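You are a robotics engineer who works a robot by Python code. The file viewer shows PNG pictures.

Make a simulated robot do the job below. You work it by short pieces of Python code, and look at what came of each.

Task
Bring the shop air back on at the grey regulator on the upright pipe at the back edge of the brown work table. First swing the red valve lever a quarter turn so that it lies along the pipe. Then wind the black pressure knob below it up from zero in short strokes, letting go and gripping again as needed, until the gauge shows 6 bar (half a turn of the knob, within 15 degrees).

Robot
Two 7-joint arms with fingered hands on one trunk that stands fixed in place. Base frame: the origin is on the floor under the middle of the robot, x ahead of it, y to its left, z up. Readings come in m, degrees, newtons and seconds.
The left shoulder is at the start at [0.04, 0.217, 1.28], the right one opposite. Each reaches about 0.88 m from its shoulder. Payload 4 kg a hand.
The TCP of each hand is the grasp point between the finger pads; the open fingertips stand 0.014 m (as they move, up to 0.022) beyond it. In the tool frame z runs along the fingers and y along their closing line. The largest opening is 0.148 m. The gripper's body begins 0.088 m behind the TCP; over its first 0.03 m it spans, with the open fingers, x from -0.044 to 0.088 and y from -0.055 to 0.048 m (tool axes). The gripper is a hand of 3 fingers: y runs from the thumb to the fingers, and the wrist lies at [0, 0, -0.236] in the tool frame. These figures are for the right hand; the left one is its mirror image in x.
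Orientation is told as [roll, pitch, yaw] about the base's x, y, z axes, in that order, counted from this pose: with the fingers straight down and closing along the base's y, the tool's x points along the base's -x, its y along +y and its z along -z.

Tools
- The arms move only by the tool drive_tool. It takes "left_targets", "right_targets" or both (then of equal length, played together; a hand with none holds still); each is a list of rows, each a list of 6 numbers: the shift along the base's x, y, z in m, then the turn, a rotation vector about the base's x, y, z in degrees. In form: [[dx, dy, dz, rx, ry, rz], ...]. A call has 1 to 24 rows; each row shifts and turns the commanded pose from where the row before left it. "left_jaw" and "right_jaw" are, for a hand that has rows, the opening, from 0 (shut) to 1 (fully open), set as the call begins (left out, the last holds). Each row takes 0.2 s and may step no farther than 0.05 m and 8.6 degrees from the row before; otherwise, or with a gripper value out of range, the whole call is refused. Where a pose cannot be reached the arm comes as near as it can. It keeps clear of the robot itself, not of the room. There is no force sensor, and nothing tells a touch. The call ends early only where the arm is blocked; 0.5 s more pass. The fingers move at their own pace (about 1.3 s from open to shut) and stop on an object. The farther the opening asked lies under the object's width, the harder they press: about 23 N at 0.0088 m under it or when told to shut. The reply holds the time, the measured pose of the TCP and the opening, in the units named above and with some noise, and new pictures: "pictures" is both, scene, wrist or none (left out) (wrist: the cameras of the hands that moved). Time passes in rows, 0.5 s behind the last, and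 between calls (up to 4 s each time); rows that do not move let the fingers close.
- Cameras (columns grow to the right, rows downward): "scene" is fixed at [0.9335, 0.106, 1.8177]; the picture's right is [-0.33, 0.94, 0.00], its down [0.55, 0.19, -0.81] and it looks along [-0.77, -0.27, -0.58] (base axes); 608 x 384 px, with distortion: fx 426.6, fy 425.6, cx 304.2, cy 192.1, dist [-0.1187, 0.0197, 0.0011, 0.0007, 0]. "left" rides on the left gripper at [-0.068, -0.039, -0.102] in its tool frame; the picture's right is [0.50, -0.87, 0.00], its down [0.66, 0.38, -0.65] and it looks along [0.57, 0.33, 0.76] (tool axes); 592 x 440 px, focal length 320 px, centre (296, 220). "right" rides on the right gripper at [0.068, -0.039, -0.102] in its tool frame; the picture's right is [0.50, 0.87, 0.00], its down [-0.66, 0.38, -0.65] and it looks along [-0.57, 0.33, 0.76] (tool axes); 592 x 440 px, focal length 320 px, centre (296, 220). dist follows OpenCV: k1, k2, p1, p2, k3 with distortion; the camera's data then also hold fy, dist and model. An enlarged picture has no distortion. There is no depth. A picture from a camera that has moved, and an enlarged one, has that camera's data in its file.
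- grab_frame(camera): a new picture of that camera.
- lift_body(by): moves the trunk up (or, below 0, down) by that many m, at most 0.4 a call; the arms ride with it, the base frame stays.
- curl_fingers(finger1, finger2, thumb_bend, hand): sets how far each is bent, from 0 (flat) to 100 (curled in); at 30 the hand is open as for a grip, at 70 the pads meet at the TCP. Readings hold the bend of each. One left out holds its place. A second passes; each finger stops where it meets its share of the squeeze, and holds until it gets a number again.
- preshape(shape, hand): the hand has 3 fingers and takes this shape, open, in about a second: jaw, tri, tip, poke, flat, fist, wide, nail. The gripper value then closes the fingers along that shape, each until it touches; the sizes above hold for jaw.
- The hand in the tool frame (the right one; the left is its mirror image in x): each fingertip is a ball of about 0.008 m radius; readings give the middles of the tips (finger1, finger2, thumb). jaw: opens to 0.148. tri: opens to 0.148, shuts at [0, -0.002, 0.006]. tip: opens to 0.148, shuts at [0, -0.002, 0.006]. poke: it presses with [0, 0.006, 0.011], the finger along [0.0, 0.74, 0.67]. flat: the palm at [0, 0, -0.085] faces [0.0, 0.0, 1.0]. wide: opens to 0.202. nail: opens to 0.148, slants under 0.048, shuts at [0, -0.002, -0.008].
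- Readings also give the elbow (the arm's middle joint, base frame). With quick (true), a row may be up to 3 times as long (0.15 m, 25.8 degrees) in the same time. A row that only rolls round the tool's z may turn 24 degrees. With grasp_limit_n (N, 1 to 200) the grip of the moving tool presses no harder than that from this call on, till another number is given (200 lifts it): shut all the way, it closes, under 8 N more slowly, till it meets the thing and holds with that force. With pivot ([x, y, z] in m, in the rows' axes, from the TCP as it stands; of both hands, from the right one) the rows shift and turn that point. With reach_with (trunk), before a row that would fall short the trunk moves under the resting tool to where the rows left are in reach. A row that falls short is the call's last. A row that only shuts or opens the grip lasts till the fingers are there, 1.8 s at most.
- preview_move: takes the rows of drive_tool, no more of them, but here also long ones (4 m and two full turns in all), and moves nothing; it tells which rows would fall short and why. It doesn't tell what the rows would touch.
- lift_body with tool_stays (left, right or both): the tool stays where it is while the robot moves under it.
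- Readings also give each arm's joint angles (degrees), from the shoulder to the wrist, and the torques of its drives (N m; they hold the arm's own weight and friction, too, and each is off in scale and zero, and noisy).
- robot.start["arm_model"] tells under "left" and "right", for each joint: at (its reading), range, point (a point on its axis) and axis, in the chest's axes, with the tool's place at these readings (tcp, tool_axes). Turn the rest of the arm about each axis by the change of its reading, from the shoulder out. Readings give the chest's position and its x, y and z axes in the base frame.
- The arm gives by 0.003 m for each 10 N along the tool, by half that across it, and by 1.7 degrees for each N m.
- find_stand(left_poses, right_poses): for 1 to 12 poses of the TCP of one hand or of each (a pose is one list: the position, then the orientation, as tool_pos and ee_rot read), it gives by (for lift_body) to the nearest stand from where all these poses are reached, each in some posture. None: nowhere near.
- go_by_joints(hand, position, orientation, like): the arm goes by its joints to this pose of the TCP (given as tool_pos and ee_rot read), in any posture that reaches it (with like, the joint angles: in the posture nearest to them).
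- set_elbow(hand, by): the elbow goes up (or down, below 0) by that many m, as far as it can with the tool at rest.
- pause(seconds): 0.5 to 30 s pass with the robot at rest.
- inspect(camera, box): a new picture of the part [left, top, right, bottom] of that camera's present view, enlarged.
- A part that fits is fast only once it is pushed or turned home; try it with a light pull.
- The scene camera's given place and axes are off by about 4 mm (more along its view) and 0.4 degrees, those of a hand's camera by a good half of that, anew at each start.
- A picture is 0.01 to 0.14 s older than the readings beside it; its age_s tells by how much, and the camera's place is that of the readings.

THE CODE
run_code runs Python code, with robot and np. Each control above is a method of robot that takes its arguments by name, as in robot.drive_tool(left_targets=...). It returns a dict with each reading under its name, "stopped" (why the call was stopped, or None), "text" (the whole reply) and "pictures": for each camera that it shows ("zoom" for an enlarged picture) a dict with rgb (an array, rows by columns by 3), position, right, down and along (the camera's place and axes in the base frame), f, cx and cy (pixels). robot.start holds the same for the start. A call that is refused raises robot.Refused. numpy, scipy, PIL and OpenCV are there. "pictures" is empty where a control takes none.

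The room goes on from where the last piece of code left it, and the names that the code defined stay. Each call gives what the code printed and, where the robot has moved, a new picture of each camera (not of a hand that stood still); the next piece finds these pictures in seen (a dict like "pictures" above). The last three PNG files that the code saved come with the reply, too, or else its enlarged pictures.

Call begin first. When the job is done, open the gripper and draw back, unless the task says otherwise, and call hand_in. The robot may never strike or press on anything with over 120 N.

Request:
begin()

```text
The code runs in /workdir/runs/start0.
clock: 0.0
left_tool_pos: [0.3802, 0.0492, 1.483]
left_ee_rot: [0.0, 0.1, 0.0]
left_gripper_width: 0.1479
left_shape: jaw
left_bend: [30.0, 30.0, 30.0]
left_fingertips: [[-0.0712, 0.0411, 0.0056], [0.0712, 0.0407, 0.0062], [0.0002, -0.0822, 0.0056]]
left_joint angles: [150.8, 10.0, -106.8, 65.1, -91.2, 145.1, -90.8]
left_joint torques: [12.56, 2.02, 5.13, -2.66, 0.13, 0.02, -0.12]
left_elbow: [0.2234, 0.2521, 1.5932]
right_tool_pos: [0.3759, -0.2547, 1.482]
right_ee_rot: [0.3, 0.0, -0.1]
right_gripper_width: 0.148
right_shape: jaw
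right_bend: [30.0, 30.0, 30.0]
right_fingertips: [[0.0706, 0.0411, 0.0064], [-0.0717, 0.0416, 0.0056], [0.0, -0.0826, 0.0062]]
right_joint angles: [158.6, 32.4, -120.1, 74.8, -107.5, 157.4, 60.9]
right_joint torques: [8.77, -3.96, 2.46, -3.82, -0.08, -0.05, -0.11]
right_elbow: [0.1719, -0.389, 1.5768]
trunk travel left (down, up): [-0.45, 0.056]
chest position: [0.0046, -0.0012, 1.2804]
chest axes: [[1.0, 0.0, -0.0034], [0.0, 1.0, 0.0009], [0.0034, -0.0009, 1.0]]
at 0 s; pictures: scene, right, left
```

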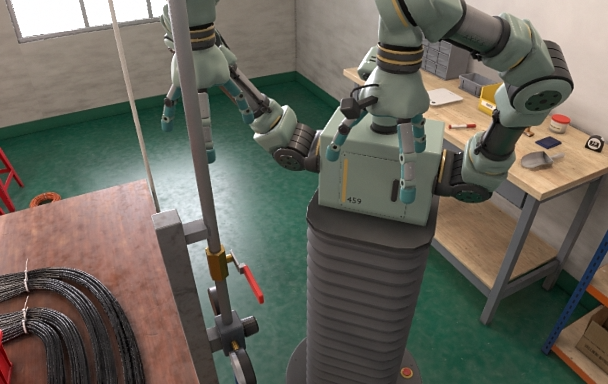

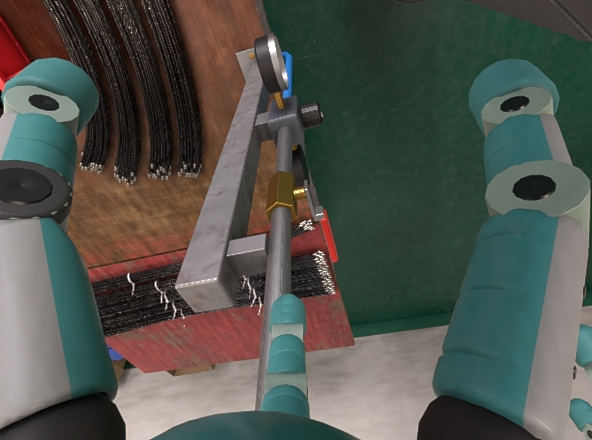

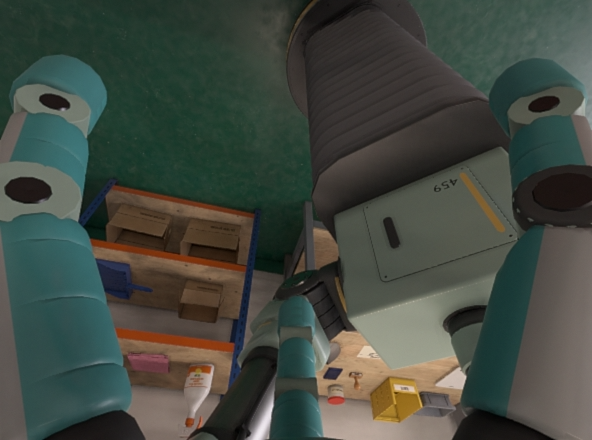

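```python
from PIL import Image
import json
S=robot.start
print(S.keys())
for k,v in S['pictures'].items():
    print(k,{a:(b if a!='rgb' else b.shape) for a,b in v.items()})
print(S['arm_model'])
r=robot.inspect(camera='scene',box=[140,190,300,384])
Image.fromarray(r['pictures']['zoom']['rgb']).save('a.png')
print({a:(b if a!='rgb' else b.shape) for a,b in r['pictures']['zoom'].items()})
r=robot.inspect(camera='right',box=[200,20,380,280])
Image.fromarray(r['pictures']['zoom']['rgb']).save('b.png')
print({a:(b if a!='rgb' else b.shape) for a,b in r['pictures']['zoom'].items()})
```

```text
dict_keys(['stopped', 'text', 'clock', 'left_tool_pos', 'left_ee_rot', 'left_gripper_width', 'left_shape', 'left_bend', 'left_fingertips', 'left_joint angles', 'left_joint torques', 'left_elbow', 'right_tool_pos', 'right_ee_rot', 'right_gripper_width', 'right_shape', 'right_bend', 'right_fingertips', 'right_joint angles', 'right_joint torques', 'right_elbow', 'trunk travel left (down, up)', 'chest position', 'chest axes', 'pictures', 'arm_model'])
scene {'position': array([0.9335, 0.106 , 1.8177]), 'right': array([-0.3275,  0.9449,  0.    ]), 'down': array([ 0.549 ,  0.1903, -0.8139]), 'along': array([-0.769 , -0.2665, -0.5811]), 'f': 426.6, 'cx': 304.2, 'cy': 192.1, 'fy': 425.6, 'dist': array([-0.1187,  0.0197,  0.0011,  0.0007,  0.    ]), 'model': 'radial', 'age_s': 0.072, 'rgb': (384, 608, 3)}
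right {'position': array([ 0.3064, -0.2959,  1.5832]), 'right': array([-0.4986,  0.8669,  0.0018]), 'down': array([0.6556, 0.3756, 0.655 ]), 'along': array([ 0.5671,  0.3278, -0.7556]), 'f': 320.2, 'cx': 296.0, 'cy': 220.0, 'age_s': 0.034, 'rgb': (440, 592, 3)}
left {'position': array([0.4488, 0.0092, 1.5847]), 'right': array([-0.4995, -0.8663,  0.0015]), 'down': array([-0.6543,  0.3784,  0.6547]), 'along': array([-0.5678,  0.3261, -0.7559]), 'f': 320.2, 'cx': 296.0, 'cy': 220.0, 'age_s': 0.032, 'rgb': (440, 592, 3)}
{'left': {'at': [150.85, 10.03, -106.83, 65.1, -91.21, 145.07, -90.75], 'range': [[-66.0, 170.0], [-23.0, 147.0], [-147.0, 147.0], [2.0, 144.0], [-164.0, 164.0], [-164.0, 164.0], [-172.0, 172.0]], 'point': [[0.0356, 0.1476, 0.0008], [0.0356, 0.2177, 0.0007], [0.0878, 0.2369, 0.0951], [0.2198, 0.2533, 0.3156], [0.2733, 0.2006, 0.3718], [0.3685, 0.053, 0.4414], [0.3688, 0.0529, 0.3864]], 'axis': [[0.0, -1.0, 0.0009], [-0.875, 0.0005, 0.4841], [-0.4767, -0.1749, -0.8615], [0.8131, 0.2847, -0.5078], [-0.5037, 0.7812, -0.3687], [-0.0142, 0.8665, 0.4989], [-0.006, 0.0014, 1.0]], 'slides': [False, False, False, False, False, False, False], 'tcp': [0.3699, 0.0527, 0.2057], 'tool_axes': [[-1.0, 0.0001, -0.006], [0.0001, 1.0, -0.0014], [0.006, -0.0014, -1.0]]}, 'right': {'at': [158.55, 32.39, -120.06, 74.78, -107.53, 157.45, 60.94], 'range': [[-66.0, 170.0], [-23.0, 147.0], [-147.0, 147.0], [2.0, 144.0], [-164.0, 164.0], [-164.0, 164.0], [-172.0, 172.0]], 'point': [[0.0356, -0.1452, 0.0011], [0.0356, -0.2154, 0.0011], [0.0691, -0.274, 0.0874], [0.1665, -0.3888, 0.2963], [0.232, -0.3599, 0.3569], [0.3629, -0.2532, 0.4415], [0.3632, -0.2531, 0.3865]], 'axis': [[0.0, -1.0, 0.0009], [0.932, -0.0003, -0.3625], [0.3061, -0.535, 0.7874], [-0.7093, 0.4235, 0.5635], [0.693, 0.5649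, 0.4478], [0.4255, 0.7568, -0.4962], [0.0068, 0.0014, -1.0]], 'slides': [False, False, False, False, False, False, False], 'tcp': [0.3645, -0.2528, 0.2058], 'tool_axes': [[-1.0, 0.0019, -0.0068], [0.0019, 1.0, 0.0014], [0.0068, 0.0014, -1.0]]}}
{'position': array([0.9335, 0.106 , 1.8177]), 'right': array([-0.3275,  0.9449,  0.    ]), 'down': array([ 0.549 ,  0.1903, -0.8139]), 'along': array([-0.769 , -0.2665, -0.5811]), 'f': 807.6, 'cx': 470.2, 'cy': 4.1, 'age_s': 0.072, 'rgb': (384, 608, 3)}
{'position': array([ 0.3064, -0.2959,  1.5832]), 'right': array([-0.4986,  0.8669,  0.0018]), 'down': array([0.6556, 0.3756, 0.655 ]), 'along': array([ 0.5671,  0.3278, -0.7556]), 'f': 541.8, 'cx': 306.2, 'cy': 338.5, 'age_s': 0.034, 'rgb': (440, 592, 3)}
at 0 s; pictures: a.png, b.png
```

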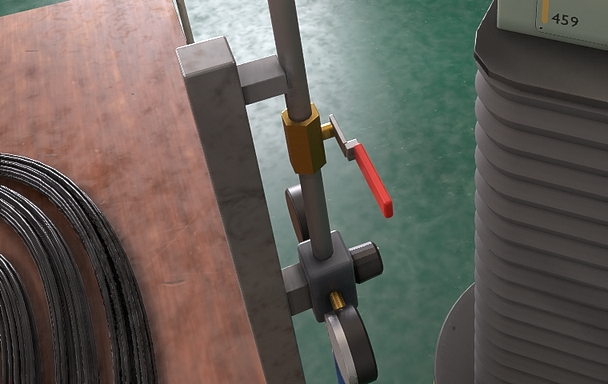

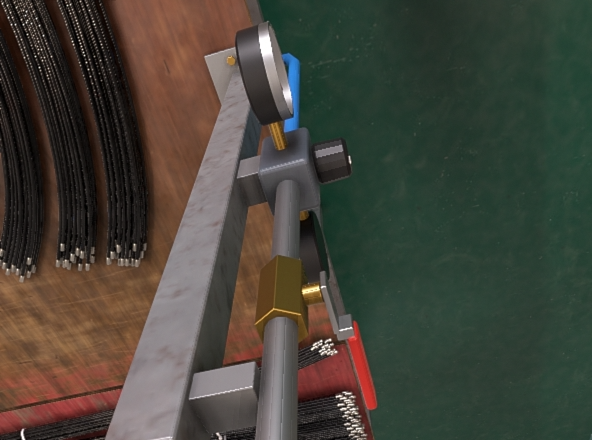

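```python
import cv2
from scipy.spatial.transform import Rotation as Rot
np.set_printoptions(precision=4,suppress=True)
def ray(c,u,v):
    if 'dist' in c:
        K=np.array([[c['f'],0,c['cx']],[0,c['fy'],c['cy']],[0,0,1]])
        x,y=cv2.undistortPoints(np.array([[[u,v]]],float),K,np.array(c['dist']))[0,0]
    else:
        x=(u-c['cx'])/c['f'];y=(v-c['cy'])/c['f']
    d=np.array(c['along'])+x*np.array(c['right'])+y*np.array(c['down'])
    return np.array(c['position']),d/np.linalg.norm(d)
def tri(*obs):
    A=np.zeros((3,3));b=np.zeros(3);rs=[]
    for c,u,v in obs:
        o,d=ray(c,u,v);M=np.eye(3)-np.outer(d,d);A+=M;b+=M@o;rs.append((o,M))
    p=np.linalg.solve(A,b)
    return p,[round(float(np.linalg.norm(M@(p-o))),4) for o,M in rs]
def proj(c,p):
    q=np.array(p)-c['position'];z=q@c['along'];x=q@c['right']/z;y=q@c['down']/z
    if 'dist' in c:
        K=np.array([[c['f'],0,c['cx']],[0,c['fy'],c['cy']],[0,0,1]])
        return cv2.projectPoints(np.array([[x,y,1.]]),np.zeros(3),np.zeros(3),K,np.array(c['dist']))[0].ravel()
    return np.array([c['cx']+c['f']*x,c['cy']+c['f']*y])
def zoom(cam,box,name=None):
    z=robot.inspect(camera=cam,box=box)['pictures']['zoom']
    if name: Image.fromarray(z['rgb']).save(name)
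    return z
zs=zoom('scene',[140,190,300,384]); zr=zoom('right',[200,20,380,280])
for n,a,b in [('tip',(389,213),(371,405)),('pivot',(335,128),(325,292)),('knob',(378,260),(349,160)),('bend',(352,150),(345,328)),('gaugestem',(335,297),(303,215)),('valve top',(299,112),(281,325))]:
    print(n,tri((zs,*a),(zr,*b)))
z1=zoom('scene',[190,235,280,315],'a.png')
z2=zoom('scene',[190,300,280,384],'b.png')
z3=zoom('right',[250,160,350,270],'c.png')
```

```text
tip (array([ 0.5489, -0.0975,  1.3042]), [0.0011, 0.0011])
pivot (array([ 0.4756, -0.1828,  1.3038]), [0.0012, 0.0012])
knob (array([ 0.4598, -0.1613,  1.1046]), [0.0004, 0.0004])
bend (array([ 0.4948, -0.1561,  1.3036]), [0.0007, 0.0007])
gaugestem (array([ 0.5226, -0.1759,  1.12  ]), [0.0016, 0.0016])
valve top (array([ 0.4929, -0.2051,  1.3321]), [0.0004, 0.0004])
at 0 s; pictures: a.png, b.png, c.png
```

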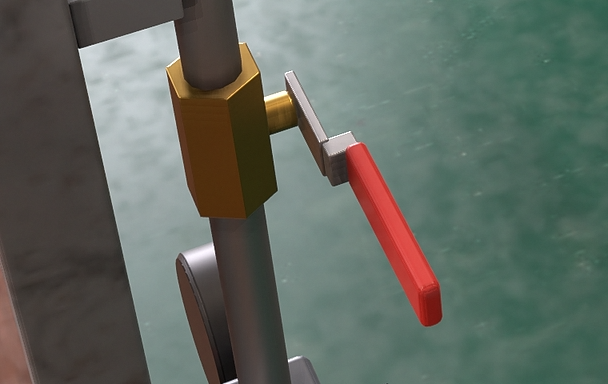

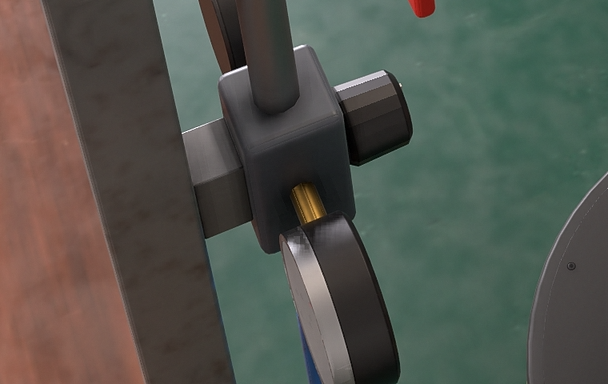

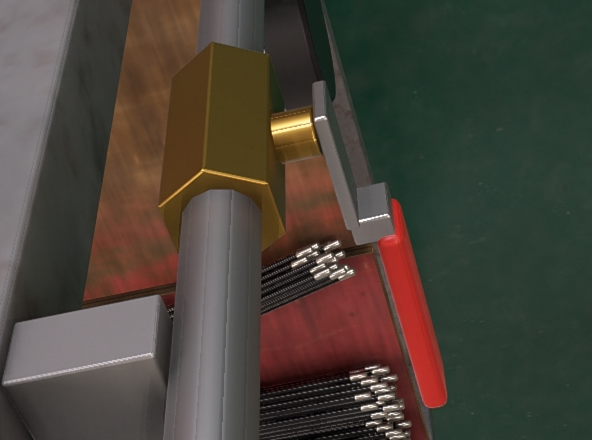

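```python
from scipy.optimize import least_squares
R0=np.diag([-1.,1,-1])
def e2R(e): return Rot.from_euler('xyz',e,degrees=True).as_matrix()@R0
def R2e(R): return Rot.from_matrix(R@R0.T).as_euler('xyz',degrees=True)
AM=S['arm_model']
last=dict(S)
def fk(hand,q,st=None):
    st=st or last
    m=AM[hand];R=np.eye(3);t=np.zeros(3);pts=[]
    for i in range(7):
        p=np.array(m['point'][i]);a=np.array(m['axis'][i]);a=a/np.linalg.norm(a)
        pts.append(R@p+t)
        Ri=Rot.from_rotvec(a*np.radians(q[i]-m['at'][i])).as_matrix()
        t=R@(p-Ri@p)+t;R=R@Ri
    C=np.array(st['chest axes']).T;c=np.array(st['chest position'])
    return C@(R@np.array(m['tcp'])+t)+c, C@R@np.array(m['tool_axes']).T, np.array([C@p+c for p in pts])
for h in ['left','right']:
    p,R,pts=fk(h,S[h+'_joint angles']);print(p,R2e(R),pts[3],S[h+'_tool_pos'])
def ik(hand,p,R,q0,w=0.0003,st=None):
    rg=np.array(AM[hand]['range'])
    def f(q):
        pp,RR,_=fk(hand,q,st)
        return np.r_[(pp-p)*10,Rot.from_matrix(RR@R.T).as_rotvec()*3,w*(q-q0)*0.1]
    s=least_squares(f,np.clip(q0,rg[:,0]+1.1,rg[:,1]-1.1),bounds=(rg[:,0]+1,rg[:,1]-1))
    return s.x,np.linalg.norm(s.fun[:6])
Z=np.array([0,0,1.])
def frame(z,y):
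    z=np.array(z,float);z/=np.linalg.norm(z);y=np.array(y,float);y=y-z*(y@z);y/=np.linalg.norm(y)
    return np.c_[np.cross(y,z),y,z]
n=np.array([-0.73,0.68,0]);n/=np.linalg.norm(n);t=np.array([n[1],-n[0],0])
def Rroll(a):  # a: direction of tool y; 0 = up, positive = clockwise as seen from the front
    return Rot.from_rotvec(-n*np.radians(a)).as_matrix()@frame(-n,Z)
rng=np.random.default_rng(0)
rg=np.array(AM['left']['range'])
for name,p in [('lever',np.array([0.53,-0.12,1.304])),('knob',np.array([0.465,-0.165,1.105])),('view',np.array([0.36,-0.03,1.25]))]:
  for a in [0,90,180,270]:
    sols=[]
    for k in range(8):
        q,e=ik('left',p,Rroll(a),rng.uniform(rg[:,0],rg[:,1])*0.6)
        if e<0.01: sols.append(q)
    print(name,a,R2e(Rroll(a)).round(1))
    for q in sols[:5]: print('   ',q.round(0),fk('left',q)[2][3].round(2))
```

```text
[0.3751 0.051  1.4846] [-0.0222 -0.0704 -0.0848] [0.2257 0.2516 1.5953] [0.3802, 0.0492, 1.483]
[ 0.3697 -0.2544  1.4848] [ 0.1142 -0.2358 -0.0549] [ 0.1719 -0.3903  1.5759] [0.3759, -0.2547, 1.482]
lever 0 [  90.    0. -133.]
    [ 64.  12. -55. 124.  34. -78.  71.] [0.37 0.27 1.14]
    [ 39. -22. -20. 124.  42. -95.  22.] [0.27 0.07 1.04]
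    [ 62.  10. -53. 124.  35. -78.  67.] [0.37 0.26 1.13]
    [ 53.   1. -41. 124.  39. -83.  52.] [0.35 0.21 1.08]
    [ 39. -22. -20. 124.  42. -95.  22.] [0.27 0.07 1.04]
solution.py:74: UserWarning: Gimbal lock detected. Setting third angle to zero since it is not possible to uniquely determine all angles.
lever 90 [-137.   90.    0.]
    [ 41. -19. -23. 124.  42. -93. -64.] [0.28 0.09 1.04]
    [ 75.  17. -68. 124.  30. -74.  -5.] [0.39 0.3  1.2 ]
    [ 90.  21. -86. 124.  24. -71.  16.] [0.39 0.32 1.29]
    [ 80.  19. -74. 124.  28. -73.   2.] [0.39 0.31 1.23]
    [ 97.  21. -93. 124. 163.  71. 165.] [0.39 0.32 1.32]
lever 180 [-90.  -0.  47.]
    [  59.    8.  -49.  124.   36.  -80. -117.] [0.36 0.24 1.11]
    [ 97.  21. -93. 124. 163.  71.  75.] [0.39 0.32 1.32]
    [  60.    9.  -50.  124.   36.  -79. -116.] [0.37 0.25 1.12]
lever 270 [-43. -90.   0.]
    [ 51.  -1. -38. 124.  39. -85. 139.] [0.34 0.19 1.07]
    [ 39. -22. -20. 124.  42. -95. 112.] [0.27 0.07 1.04]
    [ 39. -22. -20. 124.  42. -94. 112.] [0.27 0.07 1.04]
    [ 39. -22. -20. 124.  42. -94. 112.] [0.27 0.07 1.04]
    [ 50.  -2. -37. 124.  40. -85. 137.] [0.33 0.18 1.07]
knob 0 [  90.    0. -133.]
    [ 23.   3. -55. 121.   2. -54.  43.] [0.2  0.21 0.95]
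    [  50.   13.  -84.  121.  134.   69. -127.] [0.32 0.27 1.05]
    [ 28.   6. -61. 121.  -2. -56.  54.] [0.23 0.23 0.96]
    [ 25.   4. -58. 121.   0. -55.  48.] [0.21 0.22 0.96]
    [ 21.   1. -52. 121.   4. -53.  38.] [0.19 0.2  0.95]
knob 90 [-137.   90.    0.]
    [ 10.  -9. -40. 121.  16. -51. -78.] [0.13 0.14 0.93]
    [ 42.  12. -76. 121.  -7. -64. -11.] [0.29 0.26 1.02]
    [ 38.  10. -71. 121. 141.  61. 129.] [0.27 0.25 1.  ]
    [ 15.  -4. -46. 121. 163.  52.  87.] [0.15 0.17 0.94]
    [ 52.  13. -86. 121.  -8. -71.   4.] [0.33 0.27 1.06]
knob 180 [-90.  -0.  47.]
    [ 56.  13. -91. 121. 131.  73.  59.] [0.34 0.27 1.08]
    [ 52.  13. -86. 121.  -8. -71. -86.] [0.33 0.27 1.06]
    [  1. -22. -29. 121.  30. -55. 165.] [0.07 0.07 0.95]
    [  1. -22. -29. 121.  30. -55. 165.] [0.07 0.07 0.95]
    [ 48.  13. -82. 121. 135.  68.  51.] [0.31 0.27 1.04]
knob 270 [-43. -90.   0.]
    [ 32.   8. -65. 121. 145.  58. -60.] [0.24 0.24 0.98]
    [ 13.  -6. -43. 121.  13. -51. 108.] [0.14 0.16 0.93]
    [ 10.  -9. -40. 121.  16. -51. 102.] [0.13 0.14 0.93]
    [  1. -22. -29. 121.  30. -55.  75.] [0.07 0.07 0.95]
    [  1. -22. -29. 121.  30. -55.  75.] [0.07 0.07 0.95]
view 0 [  90.    0. -133.]
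view 90 [-137.   90.    0.]
view 180 [-90.  -0.  47.]
view 270 [-43. -90.   0.]
at 0 s; pictures: none, as the robot has not moved
```

```python
import warnings; warnings.filterwarnings('ignore')
def upd(r):
    global last
    last=dict(last); last.update({k:v for k,v in r.items() if k!='pictures'})
    return r
def pose(h): return np.array(last[h+'_tool_pos']),e2R(last[h+'_ee_rot'])
def rows_to(h,p,R,sp=0.03,sa=7,frm=None):
    p0,Rr=frm or pose(h)
    dp=np.array(p)-p0; rv=Rot.from_matrix(R@Rr.T).as_rotvec(degrees=True)
    N=int(max(1,np.ceil(np.linalg.norm(dp)/sp),np.ceil(np.linalg.norm(rv)/sa)))
    return [list(map(float,np.r_[dp/N,rv/N]))]*N
def show(h):
    print(h,'t',last['clock'],'pos',last[h+'_tool_pos'],'rot',last[h+'_ee_rot'],'w',last[h+'_gripper_width'],'\n  q',last[h+'_joint angles'],'tq',last[h+'_joint torques'],'elb',last[h+'_elbow'],'bend',last[h+'_bend'],'stopped',last['stopped'])
def drive(h,rows,**kw):
    for i in range(0,len(rows),24):
        r=upd(robot.drive_tool(**{h+'_targets':rows[i:i+24]},**kw))
        if r['stopped']: print('STOP',r['text']);break
    return r
def move(h,p,R,sp=0.03,sa=7,**kw): return drive(h,rows_to(h,p,R,sp,sa),**kw)
p0,Rl=pose('left')
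R1=Rot.from_rotvec([0,0,167],degrees=True).as_matrix()@Rl
R2=Rot.from_rotvec(-t*35,degrees=True).as_matrix()@R1
print(R2[:,2],R2@np.array([.57,.33,.76]))
pv=np.array([0.37,-0.02,1.33])
rowsA=[[0,0,0,0,0,167/20]]*20
rowsB=rows_to('left',pv,R2,frm=(p0,R1))
print(robot.preview_move(left_targets=[[0,0,0,0,0,167]]+rowsB)['text'])
```

```text
[ 0.4212 -0.3912 -0.8183] [ 0.7137 -0.6655 -0.2433]
every row is in reach
left fingertips at the last pose, as now bent (base frame): [[0.298, -0.049, 1.301], [0.42, -0.066, 1.372], [0.395, 0.055, 1.302]]
at 0 s; pictures: scene
```

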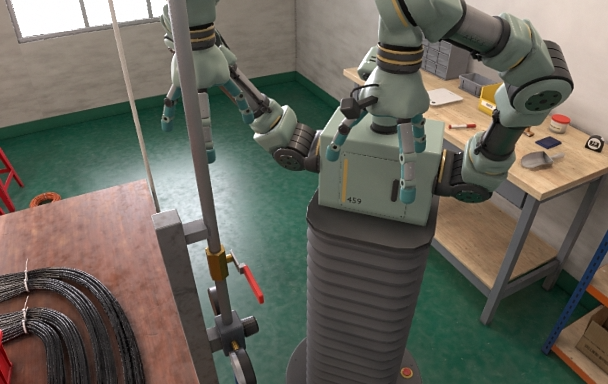

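```python
drive('left',rowsA);show('left')
move('left',pv,R2);show('left');print(last['chest position'])
```

```text
left t 5.4 pos [0.378, 0.052, 1.4832] rot [-0.3, -0.1, 166.9] w 0.1479 
  q [149.4, 10.6, -103.4, 65.5, -95.8, 148.3, 75.7] tq [13.24, 2.12, 5.6, -2.19, 0.17, -0.05, -0.01] elb [0.2318, 0.2535, 1.5938] bend [30.0, 30.0, 30.0] stopped None
left t 7.8 pos [0.3717, -0.0198, 1.3311] rot [19.7, 30.1, 172.5] w 0.1479 
  q [122.3, 24.6, -72.2, 124.5, -109.4, 97.0, 155.7] tq [13.2, -0.04, 7.31, -2.5, -0.4, -0.39, -0.13] elb [0.3258, 0.3428, 1.4737] bend [30.0, 30.0, 30.0] stopped None
[0.0048, -0.0008, 1.2809]
at 8 s; pictures: scene, left
```

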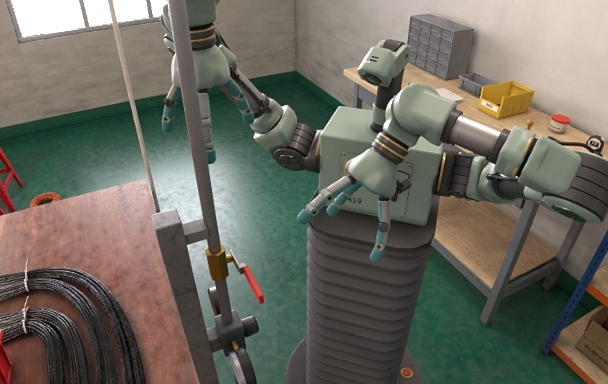

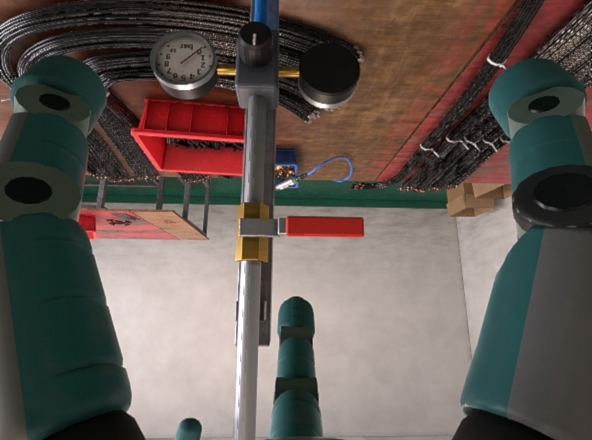

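```python
L1=seen['left']
zl1=zoom('left',[220,170,380,290],'a.png')
zl2=zoom('left',[140,5,300,125],'b.png')
Image.fromarray(zl2['rgb'][::-1,::-1]).resize((1184,880),Image.LANCZOS).save('c.png')
for z in (zl1,zl2): print({a:b for a,b in z.items() if a!='rgb'})
```

```text
{'position': array([0.2824, 0.0629, 1.3687]), 'right': array([ 0.6811,  0.7321, -0.0018]), 'down': array([ 0.1754, -0.1607,  0.9713]), 'along': array([ 0.7109, -0.662 , -0.2378]), 'f': 1173.9, 'cx': 281.3, 'cy': 183.3, 'age_s': 0.038}
{'position': array([0.2824, 0.0629, 1.3687]), 'right': array([ 0.6811,  0.7321, -0.0018]), 'down': array([ 0.1754, -0.1607,  0.9713]), 'along': array([ 0.7109, -0.662 , -0.2378]), 'f': 1173.9, 'cx': 574.7, 'cy': 788.3, 'age_s': 0.038}
at 8 s; pictures: a.png, b.png, c.png
```

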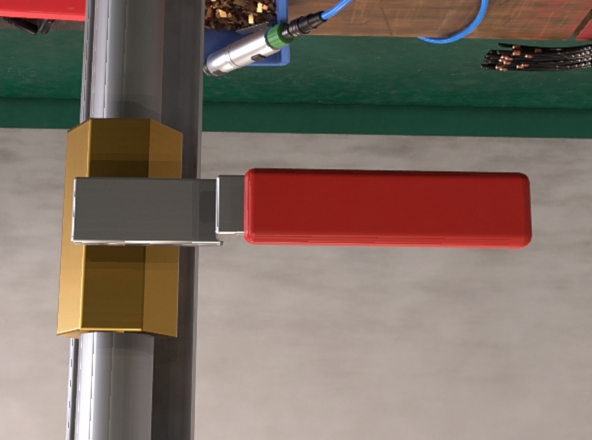

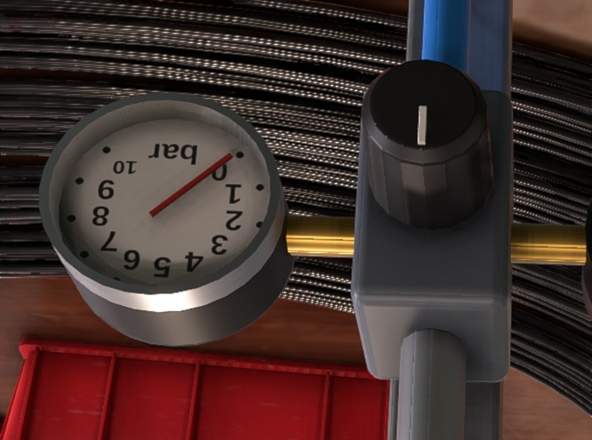

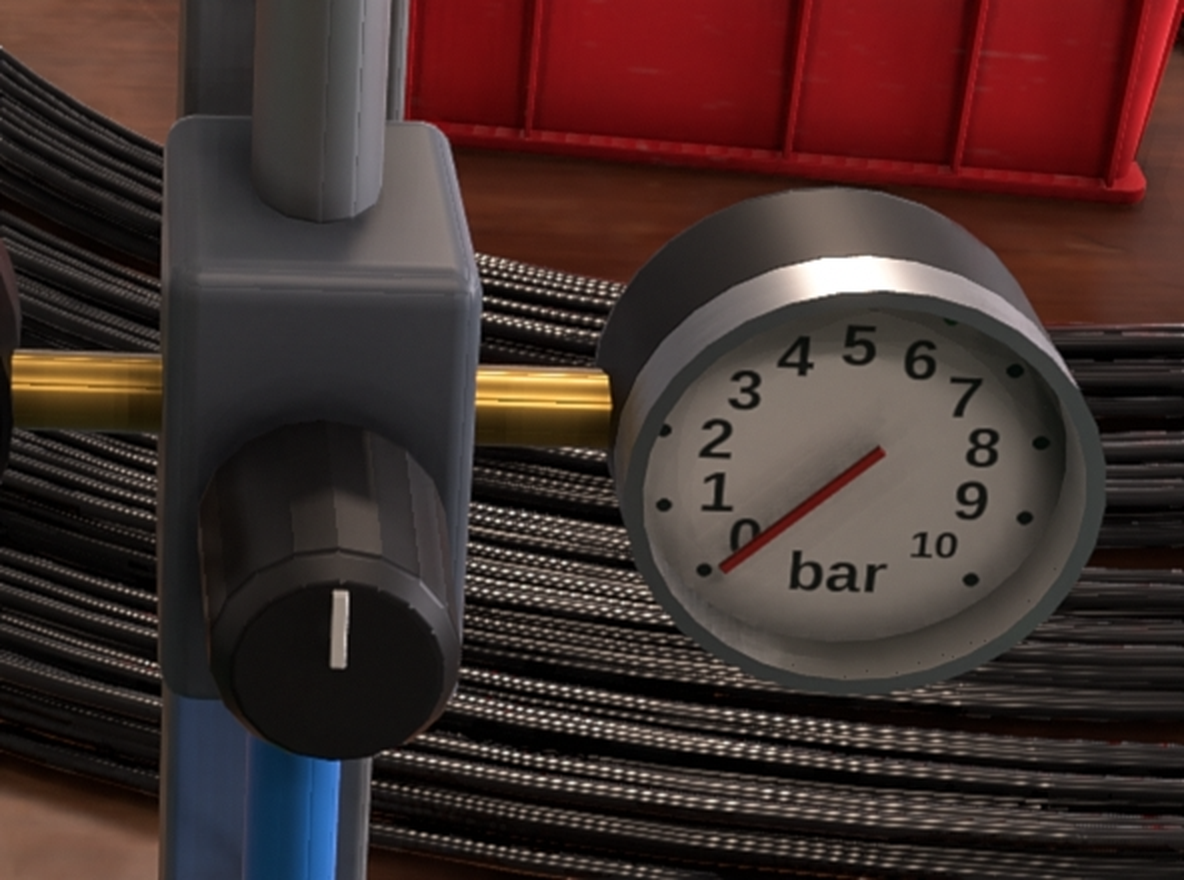

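```python
A=tri((zl1,73,241),(z3,326,83),(z1,293,71));print('plate short end top front',A)
B=tri((zl1,529,244),(z3,445,402),(z1,438,284));print('red tip top front',B)
C=tri((zl1,247,242),(z3,398,234),(z1,363,143));print('red root top front',C)
D=tri((zl1,218,232),(z3,388,214),(z1,352,131));print('block top front',D)
print('dir',(B[0]-C[0]),np.degrees(np.arctan2(*(B[0]-C[0])[[1,0]])))
K=tri((zl2,422,144),(zr,349,160),(z2,401,85));print('mark top',K)
zr2=zoom('right',[240,60,340,150],'a.png')
zr3=zoom('right',[270,170,360,270],'b.png')
zs2=zoom('scene',[205,240,275,310],'c.png')
```

```text
plate short end top front (array([ 0.4653, -0.1892,  1.3078]), [0.005, 0.0047, 0.0014])
red tip top front (array([ 0.544 , -0.0962,  1.3114]), [0.0024, 0.0024, 0.0019])
red root top front (array([ 0.4931, -0.1478,  1.311 ]), [0.0018, 0.0021, 0.0015])
block top front (array([ 0.4886, -0.1541,  1.3094]), [0.002, 0.0016, 0.0021])
dir [0.0509 0.0517 0.0004] 45.44290678274255
mark top (array([ 0.4558, -0.162 ,  1.1144]), [0.0034, 0.0025, 0.0031])
at 8 s; pictures: a.png, b.png, c.png
```

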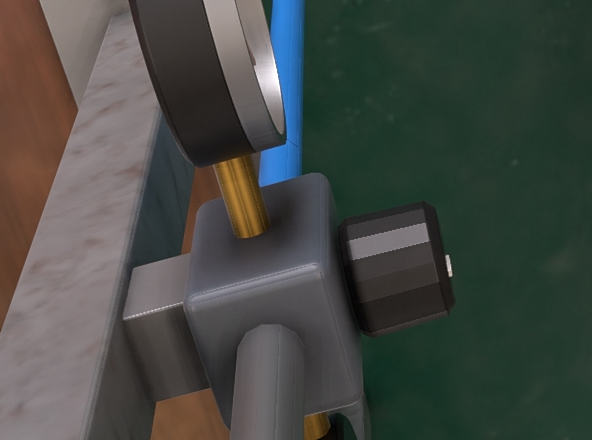

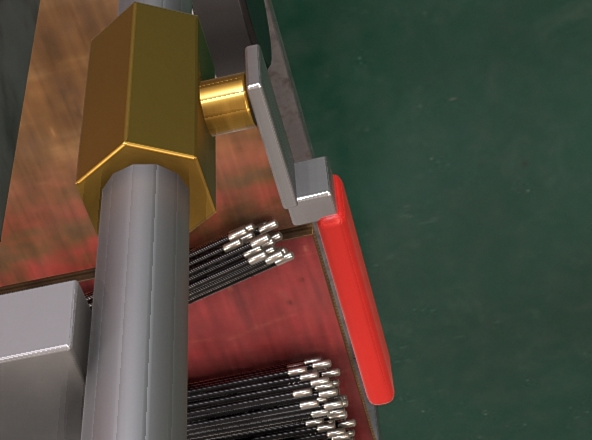

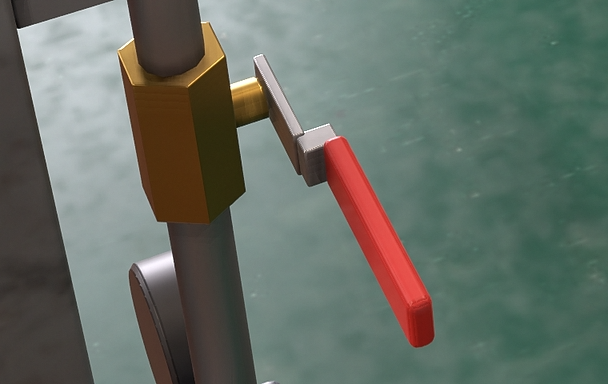

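```python
def hit_z(c,u,v,z):
    o,d=ray(c,u,v);return o+d*(z-o[2])/d[2]
def az(a,b): return np.degrees(np.arctan2(b[1]-a[1],b[0]-a[0]))
print('reg edge left',az(hit_z(zl2,359.5,298.5,1.135),hit_z(zl2,494.5,304,1.135)))
print('lever right cam',az(hit_z(zr3,333,222,1.311),hit_z(zr3,381,398,1.311)),az(hit_z(zr3,260,84,1.311),hit_z(zr3,296,190,1.311)))
print('lever scene',az(hit_z(zs2,343,139,1.311),hit_z(zs2,430,297,1.311)),az(hit_z(zs2,262,55,1.311),hit_z(zs2,303,133,1.311)))
print('reg side edge right',az(hit_z(zr2,187,299,1.135),hit_z(zr2,320,264,1.135)))
sc=S['pictures']['scene']
print('table edge',az(hit_z(sc,147,181,0.8),hit_z(sc,153,215,0.8)))
qn=np.array(last['left_joint angles'])
pa=np.array([0.50,0.22,1.30])
qa,e=ik('left',pa,R2,qn);print(qa.round(0),e)
Rb=frame([0.9,-0.3,-0.2],Z)
for pb in ([0.58,0.15,1.25],[0.55,0.2,1.2]):
    qb,e=ik('left',np.array(pb),Rb,np.array([50,15,-50,115,30,-75,67.]));print(qb.round(0),e)
    for s in np.linspace(0,1,7):
        p,R,pts=fk('left',qa+(qb-qa)*s);print('  ',p.round(2),pts[5].round(2),pts[3].round(2))
```

```text
reg edge left 43.5411443923268
lever right cam 44.60044311232799 46.629705077879976
lever scene 46.04360481082113 45.81999357312312
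reg side edge right 134.99694001029164
table edge 41.24794708264984
[ 113.   57.  -80.  109. -104.   95.  105.] 2.051935228967967e-06
[ 56.  41. -40. 133.  51. -89.  74.] 1.5028341619398792e-06
   [0.5  0.22 1.3 ] [0.4  0.31 1.49] [0.24 0.51 1.37]
   [0.47 0.09 1.33] [0.41 0.28 1.46] [0.27 0.5  1.34]
   [0.43 0.03 1.41] [0.41 0.26 1.42] [0.29 0.49 1.31]
   [0.46 0.03 1.48] [0.4  0.24 1.39] [0.3  0.48 1.27]
   [0.52 0.08 1.48] [0.39 0.23 1.36] [0.31 0.46 1.23]
   [0.58 0.12 1.39] [0.38 0.22 1.33] [0.3  0.45 1.18]
   [0.58 0.15 1.25] [0.36 0.22 1.3 ] [0.29 0.44 1.14]
[ 43.  53. -37. 138.  42. -75.  72.] 1.1884524098601505e-06
   [0.5  0.22 1.3 ] [0.4  0.31 1.49] [0.24 0.51 1.37]
   [0.46 0.11 1.31] [0.41 0.3  1.44] [0.26 0.51 1.33]
   [0.44 0.05 1.37] [0.4  0.28 1.4 ] [0.27 0.5  1.29]
   [0.45 0.06 1.42] [0.39 0.28 1.36] [0.27 0.5  1.25]
   [0.51 0.1  1.42] [0.38 0.27 1.32] [0.26 0.5  1.2 ]
   [0.56 0.16 1.33] [0.36 0.27 1.28] [0.24 0.5  1.16]
   [0.55 0.2  1.2 ] [0.33 0.27 1.25] [0.22 0.5  1.12]
at 8 s; pictures: none, as the robot has not moved
```

```python
n=np.array([-1,1,0])/2**.5;t=np.array([1,1,0])/2**.5
pa=np.array([0.52,0.28,1.33])
move('left',pa,R2,sp=0.04);show('left')
pb=np.array([0.62,0.2,1.25])
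qb,e=ik('left',pb,Rb,np.array([50,15,-50,115,30,-75,67.]));print(qb.round(0),e)
r=upd(robot.go_by_joints(hand='left',position=pb.tolist(),orientation=R2e(Rb).tolist(),like=qb.tolist()));show('left');print(last['chest position'])
```

```text
left t 10.9 pos [0.5186, 0.2763, 1.326] rot [19.3, 29.7, 172.3] w 0.1479 
  q [116.3, 59.7, -80.8, 98.3, -102.5, 100.9, 90.5] tq [13.69, -7.88, 9.04, -1.21, 0.06, -0.27, -0.15] elb [0.2257, 0.5153, 1.3771] bend [30.0, 30.0, 30.0] stopped None
[ 56.  47. -38. 124.  51. -74.  63.] 1.1674030971116213e-06
left t 15.5 pos [0.6204, 0.1997, 1.2497] rot [78.1, 0.0, -108.6] w 0.1479 
  q [79.6, 57.5, -71.8, 124.3, 41.4, -61.1, 82.4] tq [14.31, 2.27, 10.15, 0.63, -0.57, 0.26, -0.01] elb [0.2588, 0.51, 1.2494] bend [30.0, 30.0, 30.0] stopped None
[0.0038, 0.0005, 1.2777]
at 15 s; pictures: scene, left
```

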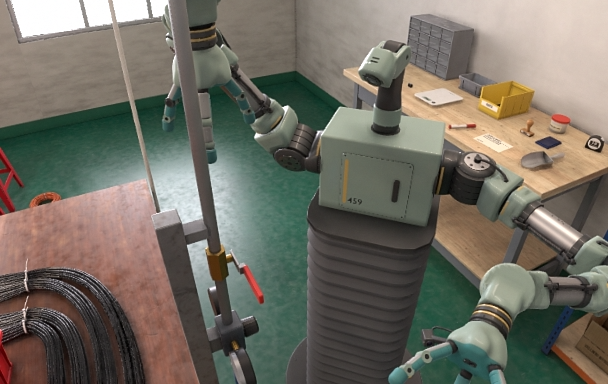

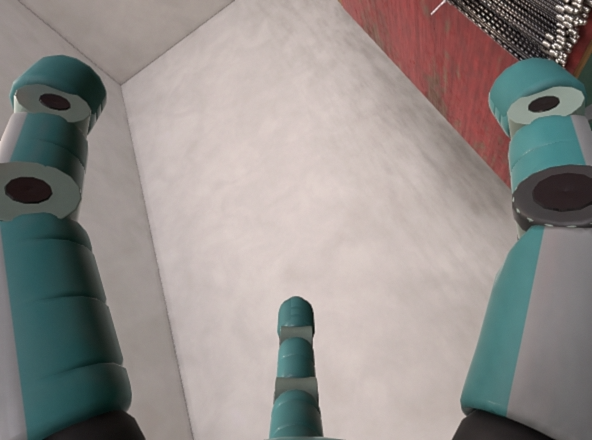

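```python
def jaw(h,v,nrows=1,**kw):
    return upd(robot.drive_tool(**{h+'_targets':[[0,0,0,0,0,0]]*nrows,h+'_jaw':v},**kw))
for v in [0.45,0.24,0.12]:
    r=jaw('left',v,pictures='wrist');print(v,r['left_gripper_width'],r['left_bend'],r['left_fingertips'],r['clock'])
    if v==0.24: Image.fromarray(r['pictures']['left']['rgb']).save('a.png')
zoom('scene',[380,280,540,384],'b.png')
r=jaw('left',0.4);print(r['left_gripper_width'],r['left_fingertips'])
```

```text
0.45 0.0664 [52.0, 52.0, 52.0] [[-0.0347, 0.0202, 0.0062], [0.0362, 0.0217, 0.006], [0.0012, -0.0405, 0.0059]] 17.9
0.24 0.0371 [60.0, 61.0, 60.0] [[-0.0217, 0.0131, 0.0056], [0.023, 0.0124, 0.0048], [-0.0002, -0.0259, 0.006]] 19.2
0.12 0.0164 [66.0, 65.0, 66.0] [[-0.0149, 0.0086, 0.006], [0.0144, 0.0097, 0.0062], [-0.0002, -0.0161, 0.006]] 20.5
0.0571 [[-0.0315, 0.0187, 0.006], [0.0325, 0.0191, 0.0065], [0.0005, -0.0369, 0.0058]]
at 22 s; pictures: scene, left, a.png, b.png
```

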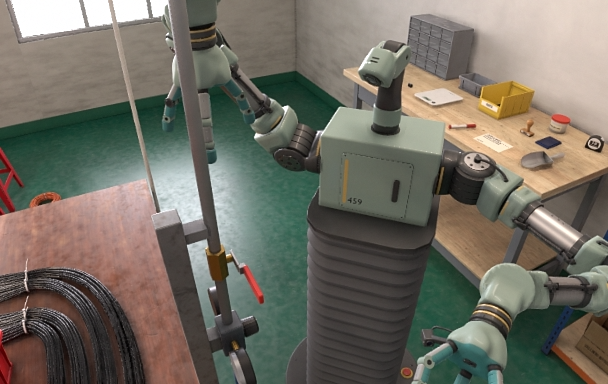

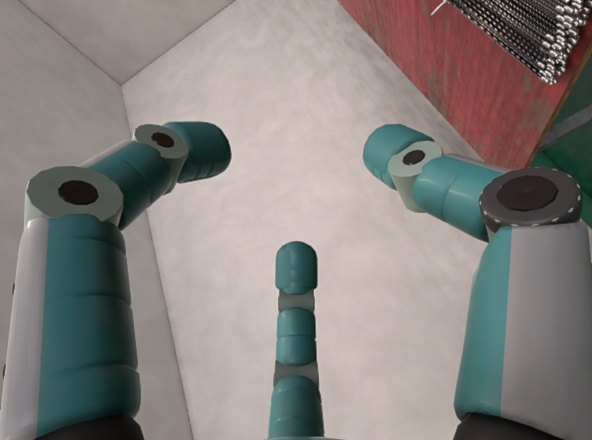

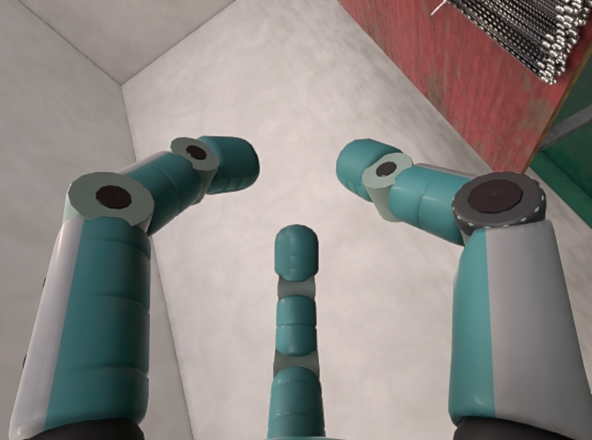

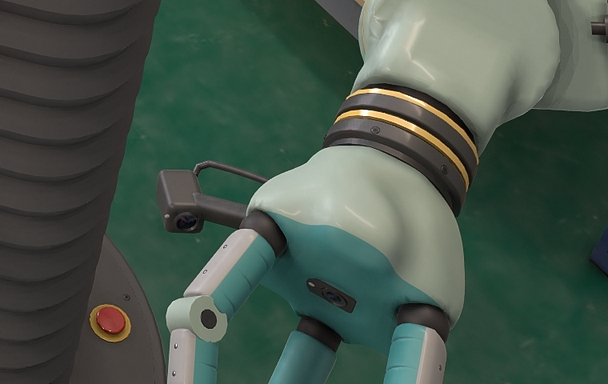

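```python
G=np.array([0.5225,-0.1235,1.302])
pre=G+0.07*n+0.006*Z
mid=np.array([0.53,0.03,1.29])
Ra=Rroll(0)
rows=rows_to('left',mid,Ra)+rows_to('left',pre,Ra,sp=0.02,frm=(mid,Ra))
pvw=robot.preview_move(left_targets=rows);print(pvw['text'])
```

```text
every row is in reach
left fingertips at the last pose, as now bent (base frame): [[0.454, -0.1, 1.328], [0.5, -0.055, 1.328], [0.477, -0.077, 1.272]]
at 22 s; pictures: scene
```

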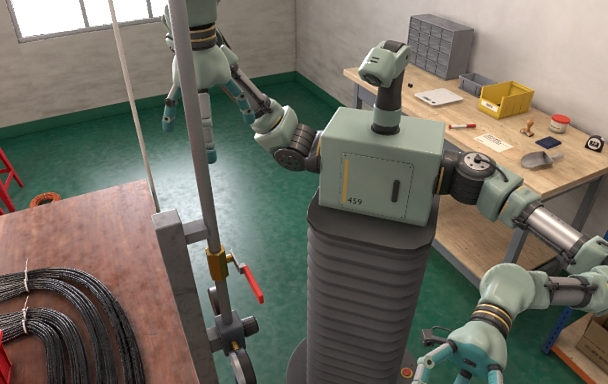

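```python
drive('left',rows);show('left');print(last['chest position'],last['right_tool_pos'])
move('left',pre,Ra);show('left')
L2=robot.grab_frame(camera='left')['pictures']['left']
print({a:b for a,b in L2.items() if a!='rgb'})
Image.fromarray(L2['rgb']).resize((1184,880),Image.LANCZOS).save('a.png')
```

```text
left t 25.2 pos [0.4725, -0.0742, 1.3085] rot [89.8, 0.1, -134.9] w 0.0571 
  q [78.6, 25.2, -69.6, 139.7, 35.7, -82.6, 94.5] tq [15.74, 0.18, 9.19, 0.24, -0.72, 0.1, -0.14] elb [0.3791, 0.346, 1.2226] bend [54.0, 54.0, 55.0] stopped None
[0.0048, -0.0004, 1.2789] [0.3751, -0.2551, 1.4807]
left t 25.7 pos [0.4737, -0.0729, 1.3072] rot [90.0, 0.0, -134.9] w 0.0571 
  q [78.6, 25.5, -69.5, 139.7, 35.6, -82.1, 94.3] tq [15.48, 0.22, 9.09, 0.07, -0.75, 0.1, -0.11] elb [0.3764, 0.3473, 1.2207] bend [54.0, 54.0, 55.0] stopped None
{'position': array([ 0.353 , -0.0502,  1.2697]), 'right': array([ 0.351 ,  0.3554, -0.8663]), 'down': array([-0.0008,  0.9253,  0.3793]), 'along': array([ 0.9364, -0.1325,  0.3249]), 'f': 320.2, 'cx': 296.0, 'cy': 220.0, 'age_s': 0.024}
at 26 s; pictures: scene, left, a.png
```

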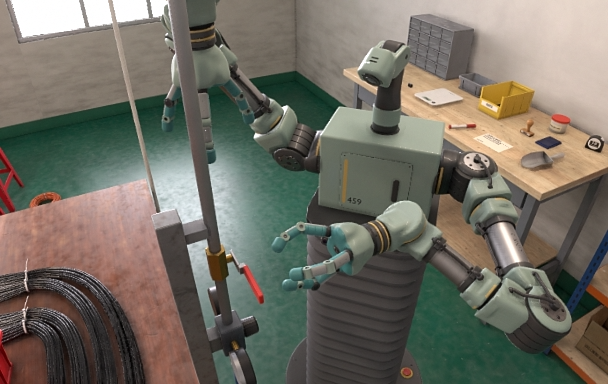

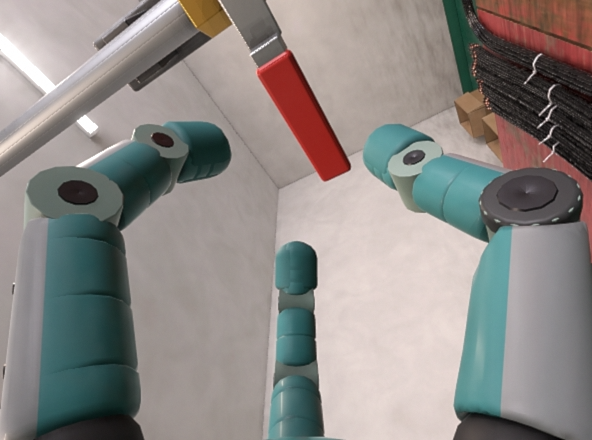

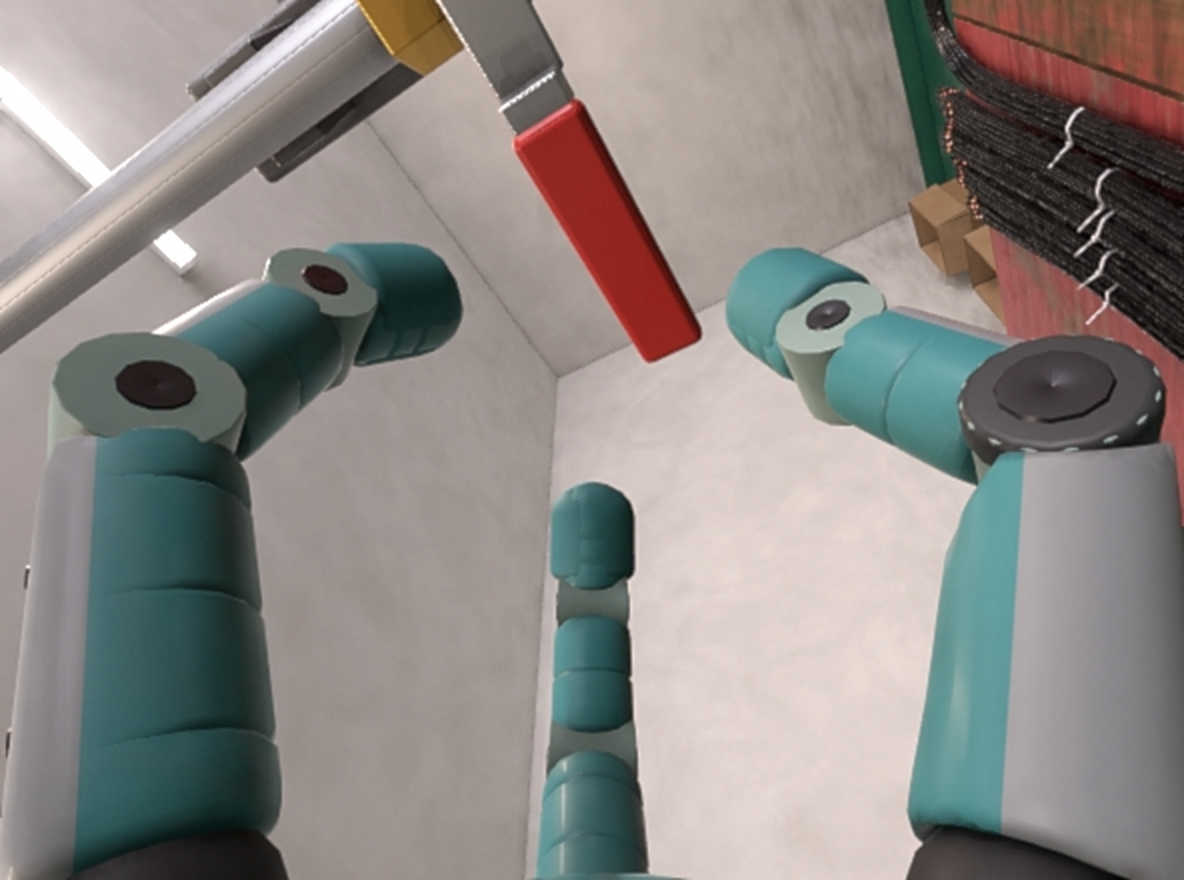

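```python
def ntz(p): return np.array([p@n,p@t,p[2]])
def from_ntz(a): return a[0]*n+a[1]*t+a[2]*Z
for nm,a,b in [('root top',(516,145),(248,240)),('root bot',(577,107),(248,171)),('tip top',(650,358),(529,243)),('tip bot',(696,338),(528,175)),('block top',(503,107),(218,232)),('block bot',(555,73),(218,176))]:
    p,e=tri((L2,a[0]/2-.25,a[1]/2-.25),(zl1,*b));print(nm,p,ntz(p),e)
for nm,o in [('short end top',((zl1,73,241),(zr3,260,84),(zs2,262,55))),('hex top front R',((zl1,85,330),(zr3,196,157),(zs2,208,22))),('hex top front L',((zl1,141,331),(zr3,215,199),(zs2,226,56)))]:
    p,e=tri(*o);print(nm,p,ntz(p),e)
def hit_n(c,u,v,nn):
    o,d=ray(c,u,v);return o+d*(nn-o@n)/(d@n)
for nn in (-0.455,-0.463,-0.475,-0.495):
    print(nn,[ntz(hit_n(zl1,u,v,nn)) for u,v in [(73,241),(74,178),(85,330),(141,331),(90,119),(149,119)]])
print('pipe',[ntz(hit_n(zl1,u,v,-0.495)) for u,v in [(77,380),(152,380),(89,60),(162,60)]])
zr4=zoom('right',[260,130,460,290],'a.png')
```

```text
root top [ 0.4957 -0.1468  1.3104] [-0.4543  0.2467  1.3104] [0.0006, 0.0006]
root bot [ 0.494  -0.1454  1.2925] [-0.4521  0.2465  1.2925] [0.0005, 0.0005]
tip top [ 0.5481 -0.0951  1.3102] [-0.4548  0.3203  1.3102] [0.0008, 0.0008]
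tip bot [ 0.5445 -0.0931  1.2935] [-0.4508  0.3192  1.2935] [0.0002, 0.0002]
block top [ 0.4907 -0.1534  1.3083] [-0.4555  0.2385  1.3083] [0.0001, 0.0001]
block bot [ 0.4901 -0.1529  1.2935] [-0.4546  0.2384  1.2935] [0.0003, 0.0003]
short end top [ 0.4681 -0.1871  1.3106] [-0.4633  0.1987  1.3106] [0.0015, 0.0003, 0.0015]
hex top front R [ 0.4804 -0.1973  1.3321] [-0.4792  0.2002  1.3321] [0.0019, 0.0008, 0.0017]
hex top front L [ 0.4906 -0.1861  1.3312] [-0.4785  0.2153  1.3312] [0.002, 0.0018, 0.001]
-0.455 [array([-0.455 ,  0.201 ,  1.3112]), array([-0.455 ,  0.2006,  1.2944]), array([-0.455 ,  0.2051,  1.3341]), array([-0.455 ,  0.2192,  1.3343]), array([-0.455 ,  0.2041,  1.2783]), array([-0.455 ,  0.2197,  1.2781])]
-0.463 [array([-0.463 ,  0.1999,  1.3096]), array([-0.463 ,  0.1994,  1.2924]), array([-0.463 ,  0.204 ,  1.3332]), array([-0.463 ,  0.2186,  1.3334]), array([-0.463 ,  0.203 ,  1.2758]), array([-0.463 ,  0.219 ,  1.2756])]
-0.475 [array([-0.475 ,  0.1982,  1.3073]), array([-0.475 ,  0.1977,  1.2895]), array([-0.475 ,  0.2025,  1.3318]), array([-0.475 ,  0.2176,  1.332 ]), array([-0.475 ,  0.2014,  1.2722]), array([-0.475,  0.218,  1.272])]
-0.495 [array([-0.495 ,  0.1953,  1.3035]), array([-0.495 ,  0.1948,  1.2845]), array([-0.495 ,  0.1999,  1.3295]), array([-0.495 ,  0.2159,  1.3297]), array([-0.495 ,  0.1987,  1.2662]), array([-0.495 ,  0.2164,  1.266 ])]
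pipe [array([-0.495 ,  0.1982,  1.3437]), array([-0.495 ,  0.2195,  1.3436]), array([-0.495 ,  0.1977,  1.2475]), array([-0.495 ,  0.2198,  1.2472])]
at 26 s; pictures: a.png
```

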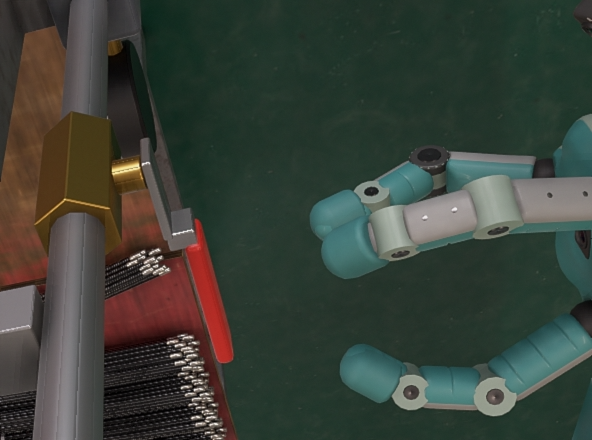

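```python
PIV=from_ntz([-0.456,0.209,1.3015])
Gp=from_ntz([-0.456,0.287,1.3073])
move('left',Gp,Ra,sp=0.015);show('left');print(ntz(pose('left')[0]))
zoom('right',[260,130,460,290],'a.png');zoom('scene',[200,220,340,320],'b.png')
```

```text
left t 27.1 pos [0.5244, -0.1199, 1.3094] rot [90.2, -0.2, -135.0] w 0.0571 
  q [79.2, 19.4, -71.5, 125.4, 29.8, -71.6, 89.6] tq [18.33, -1.37, 10.19, 0.63, -0.55, -0.05, -0.07] elb [0.3889, 0.3092, 1.226] bend [54.0, 54.0, 55.0] stopped None
[-0.4556  0.286   1.3094]
at 27 s; pictures: scene, left, a.png, b.png
```

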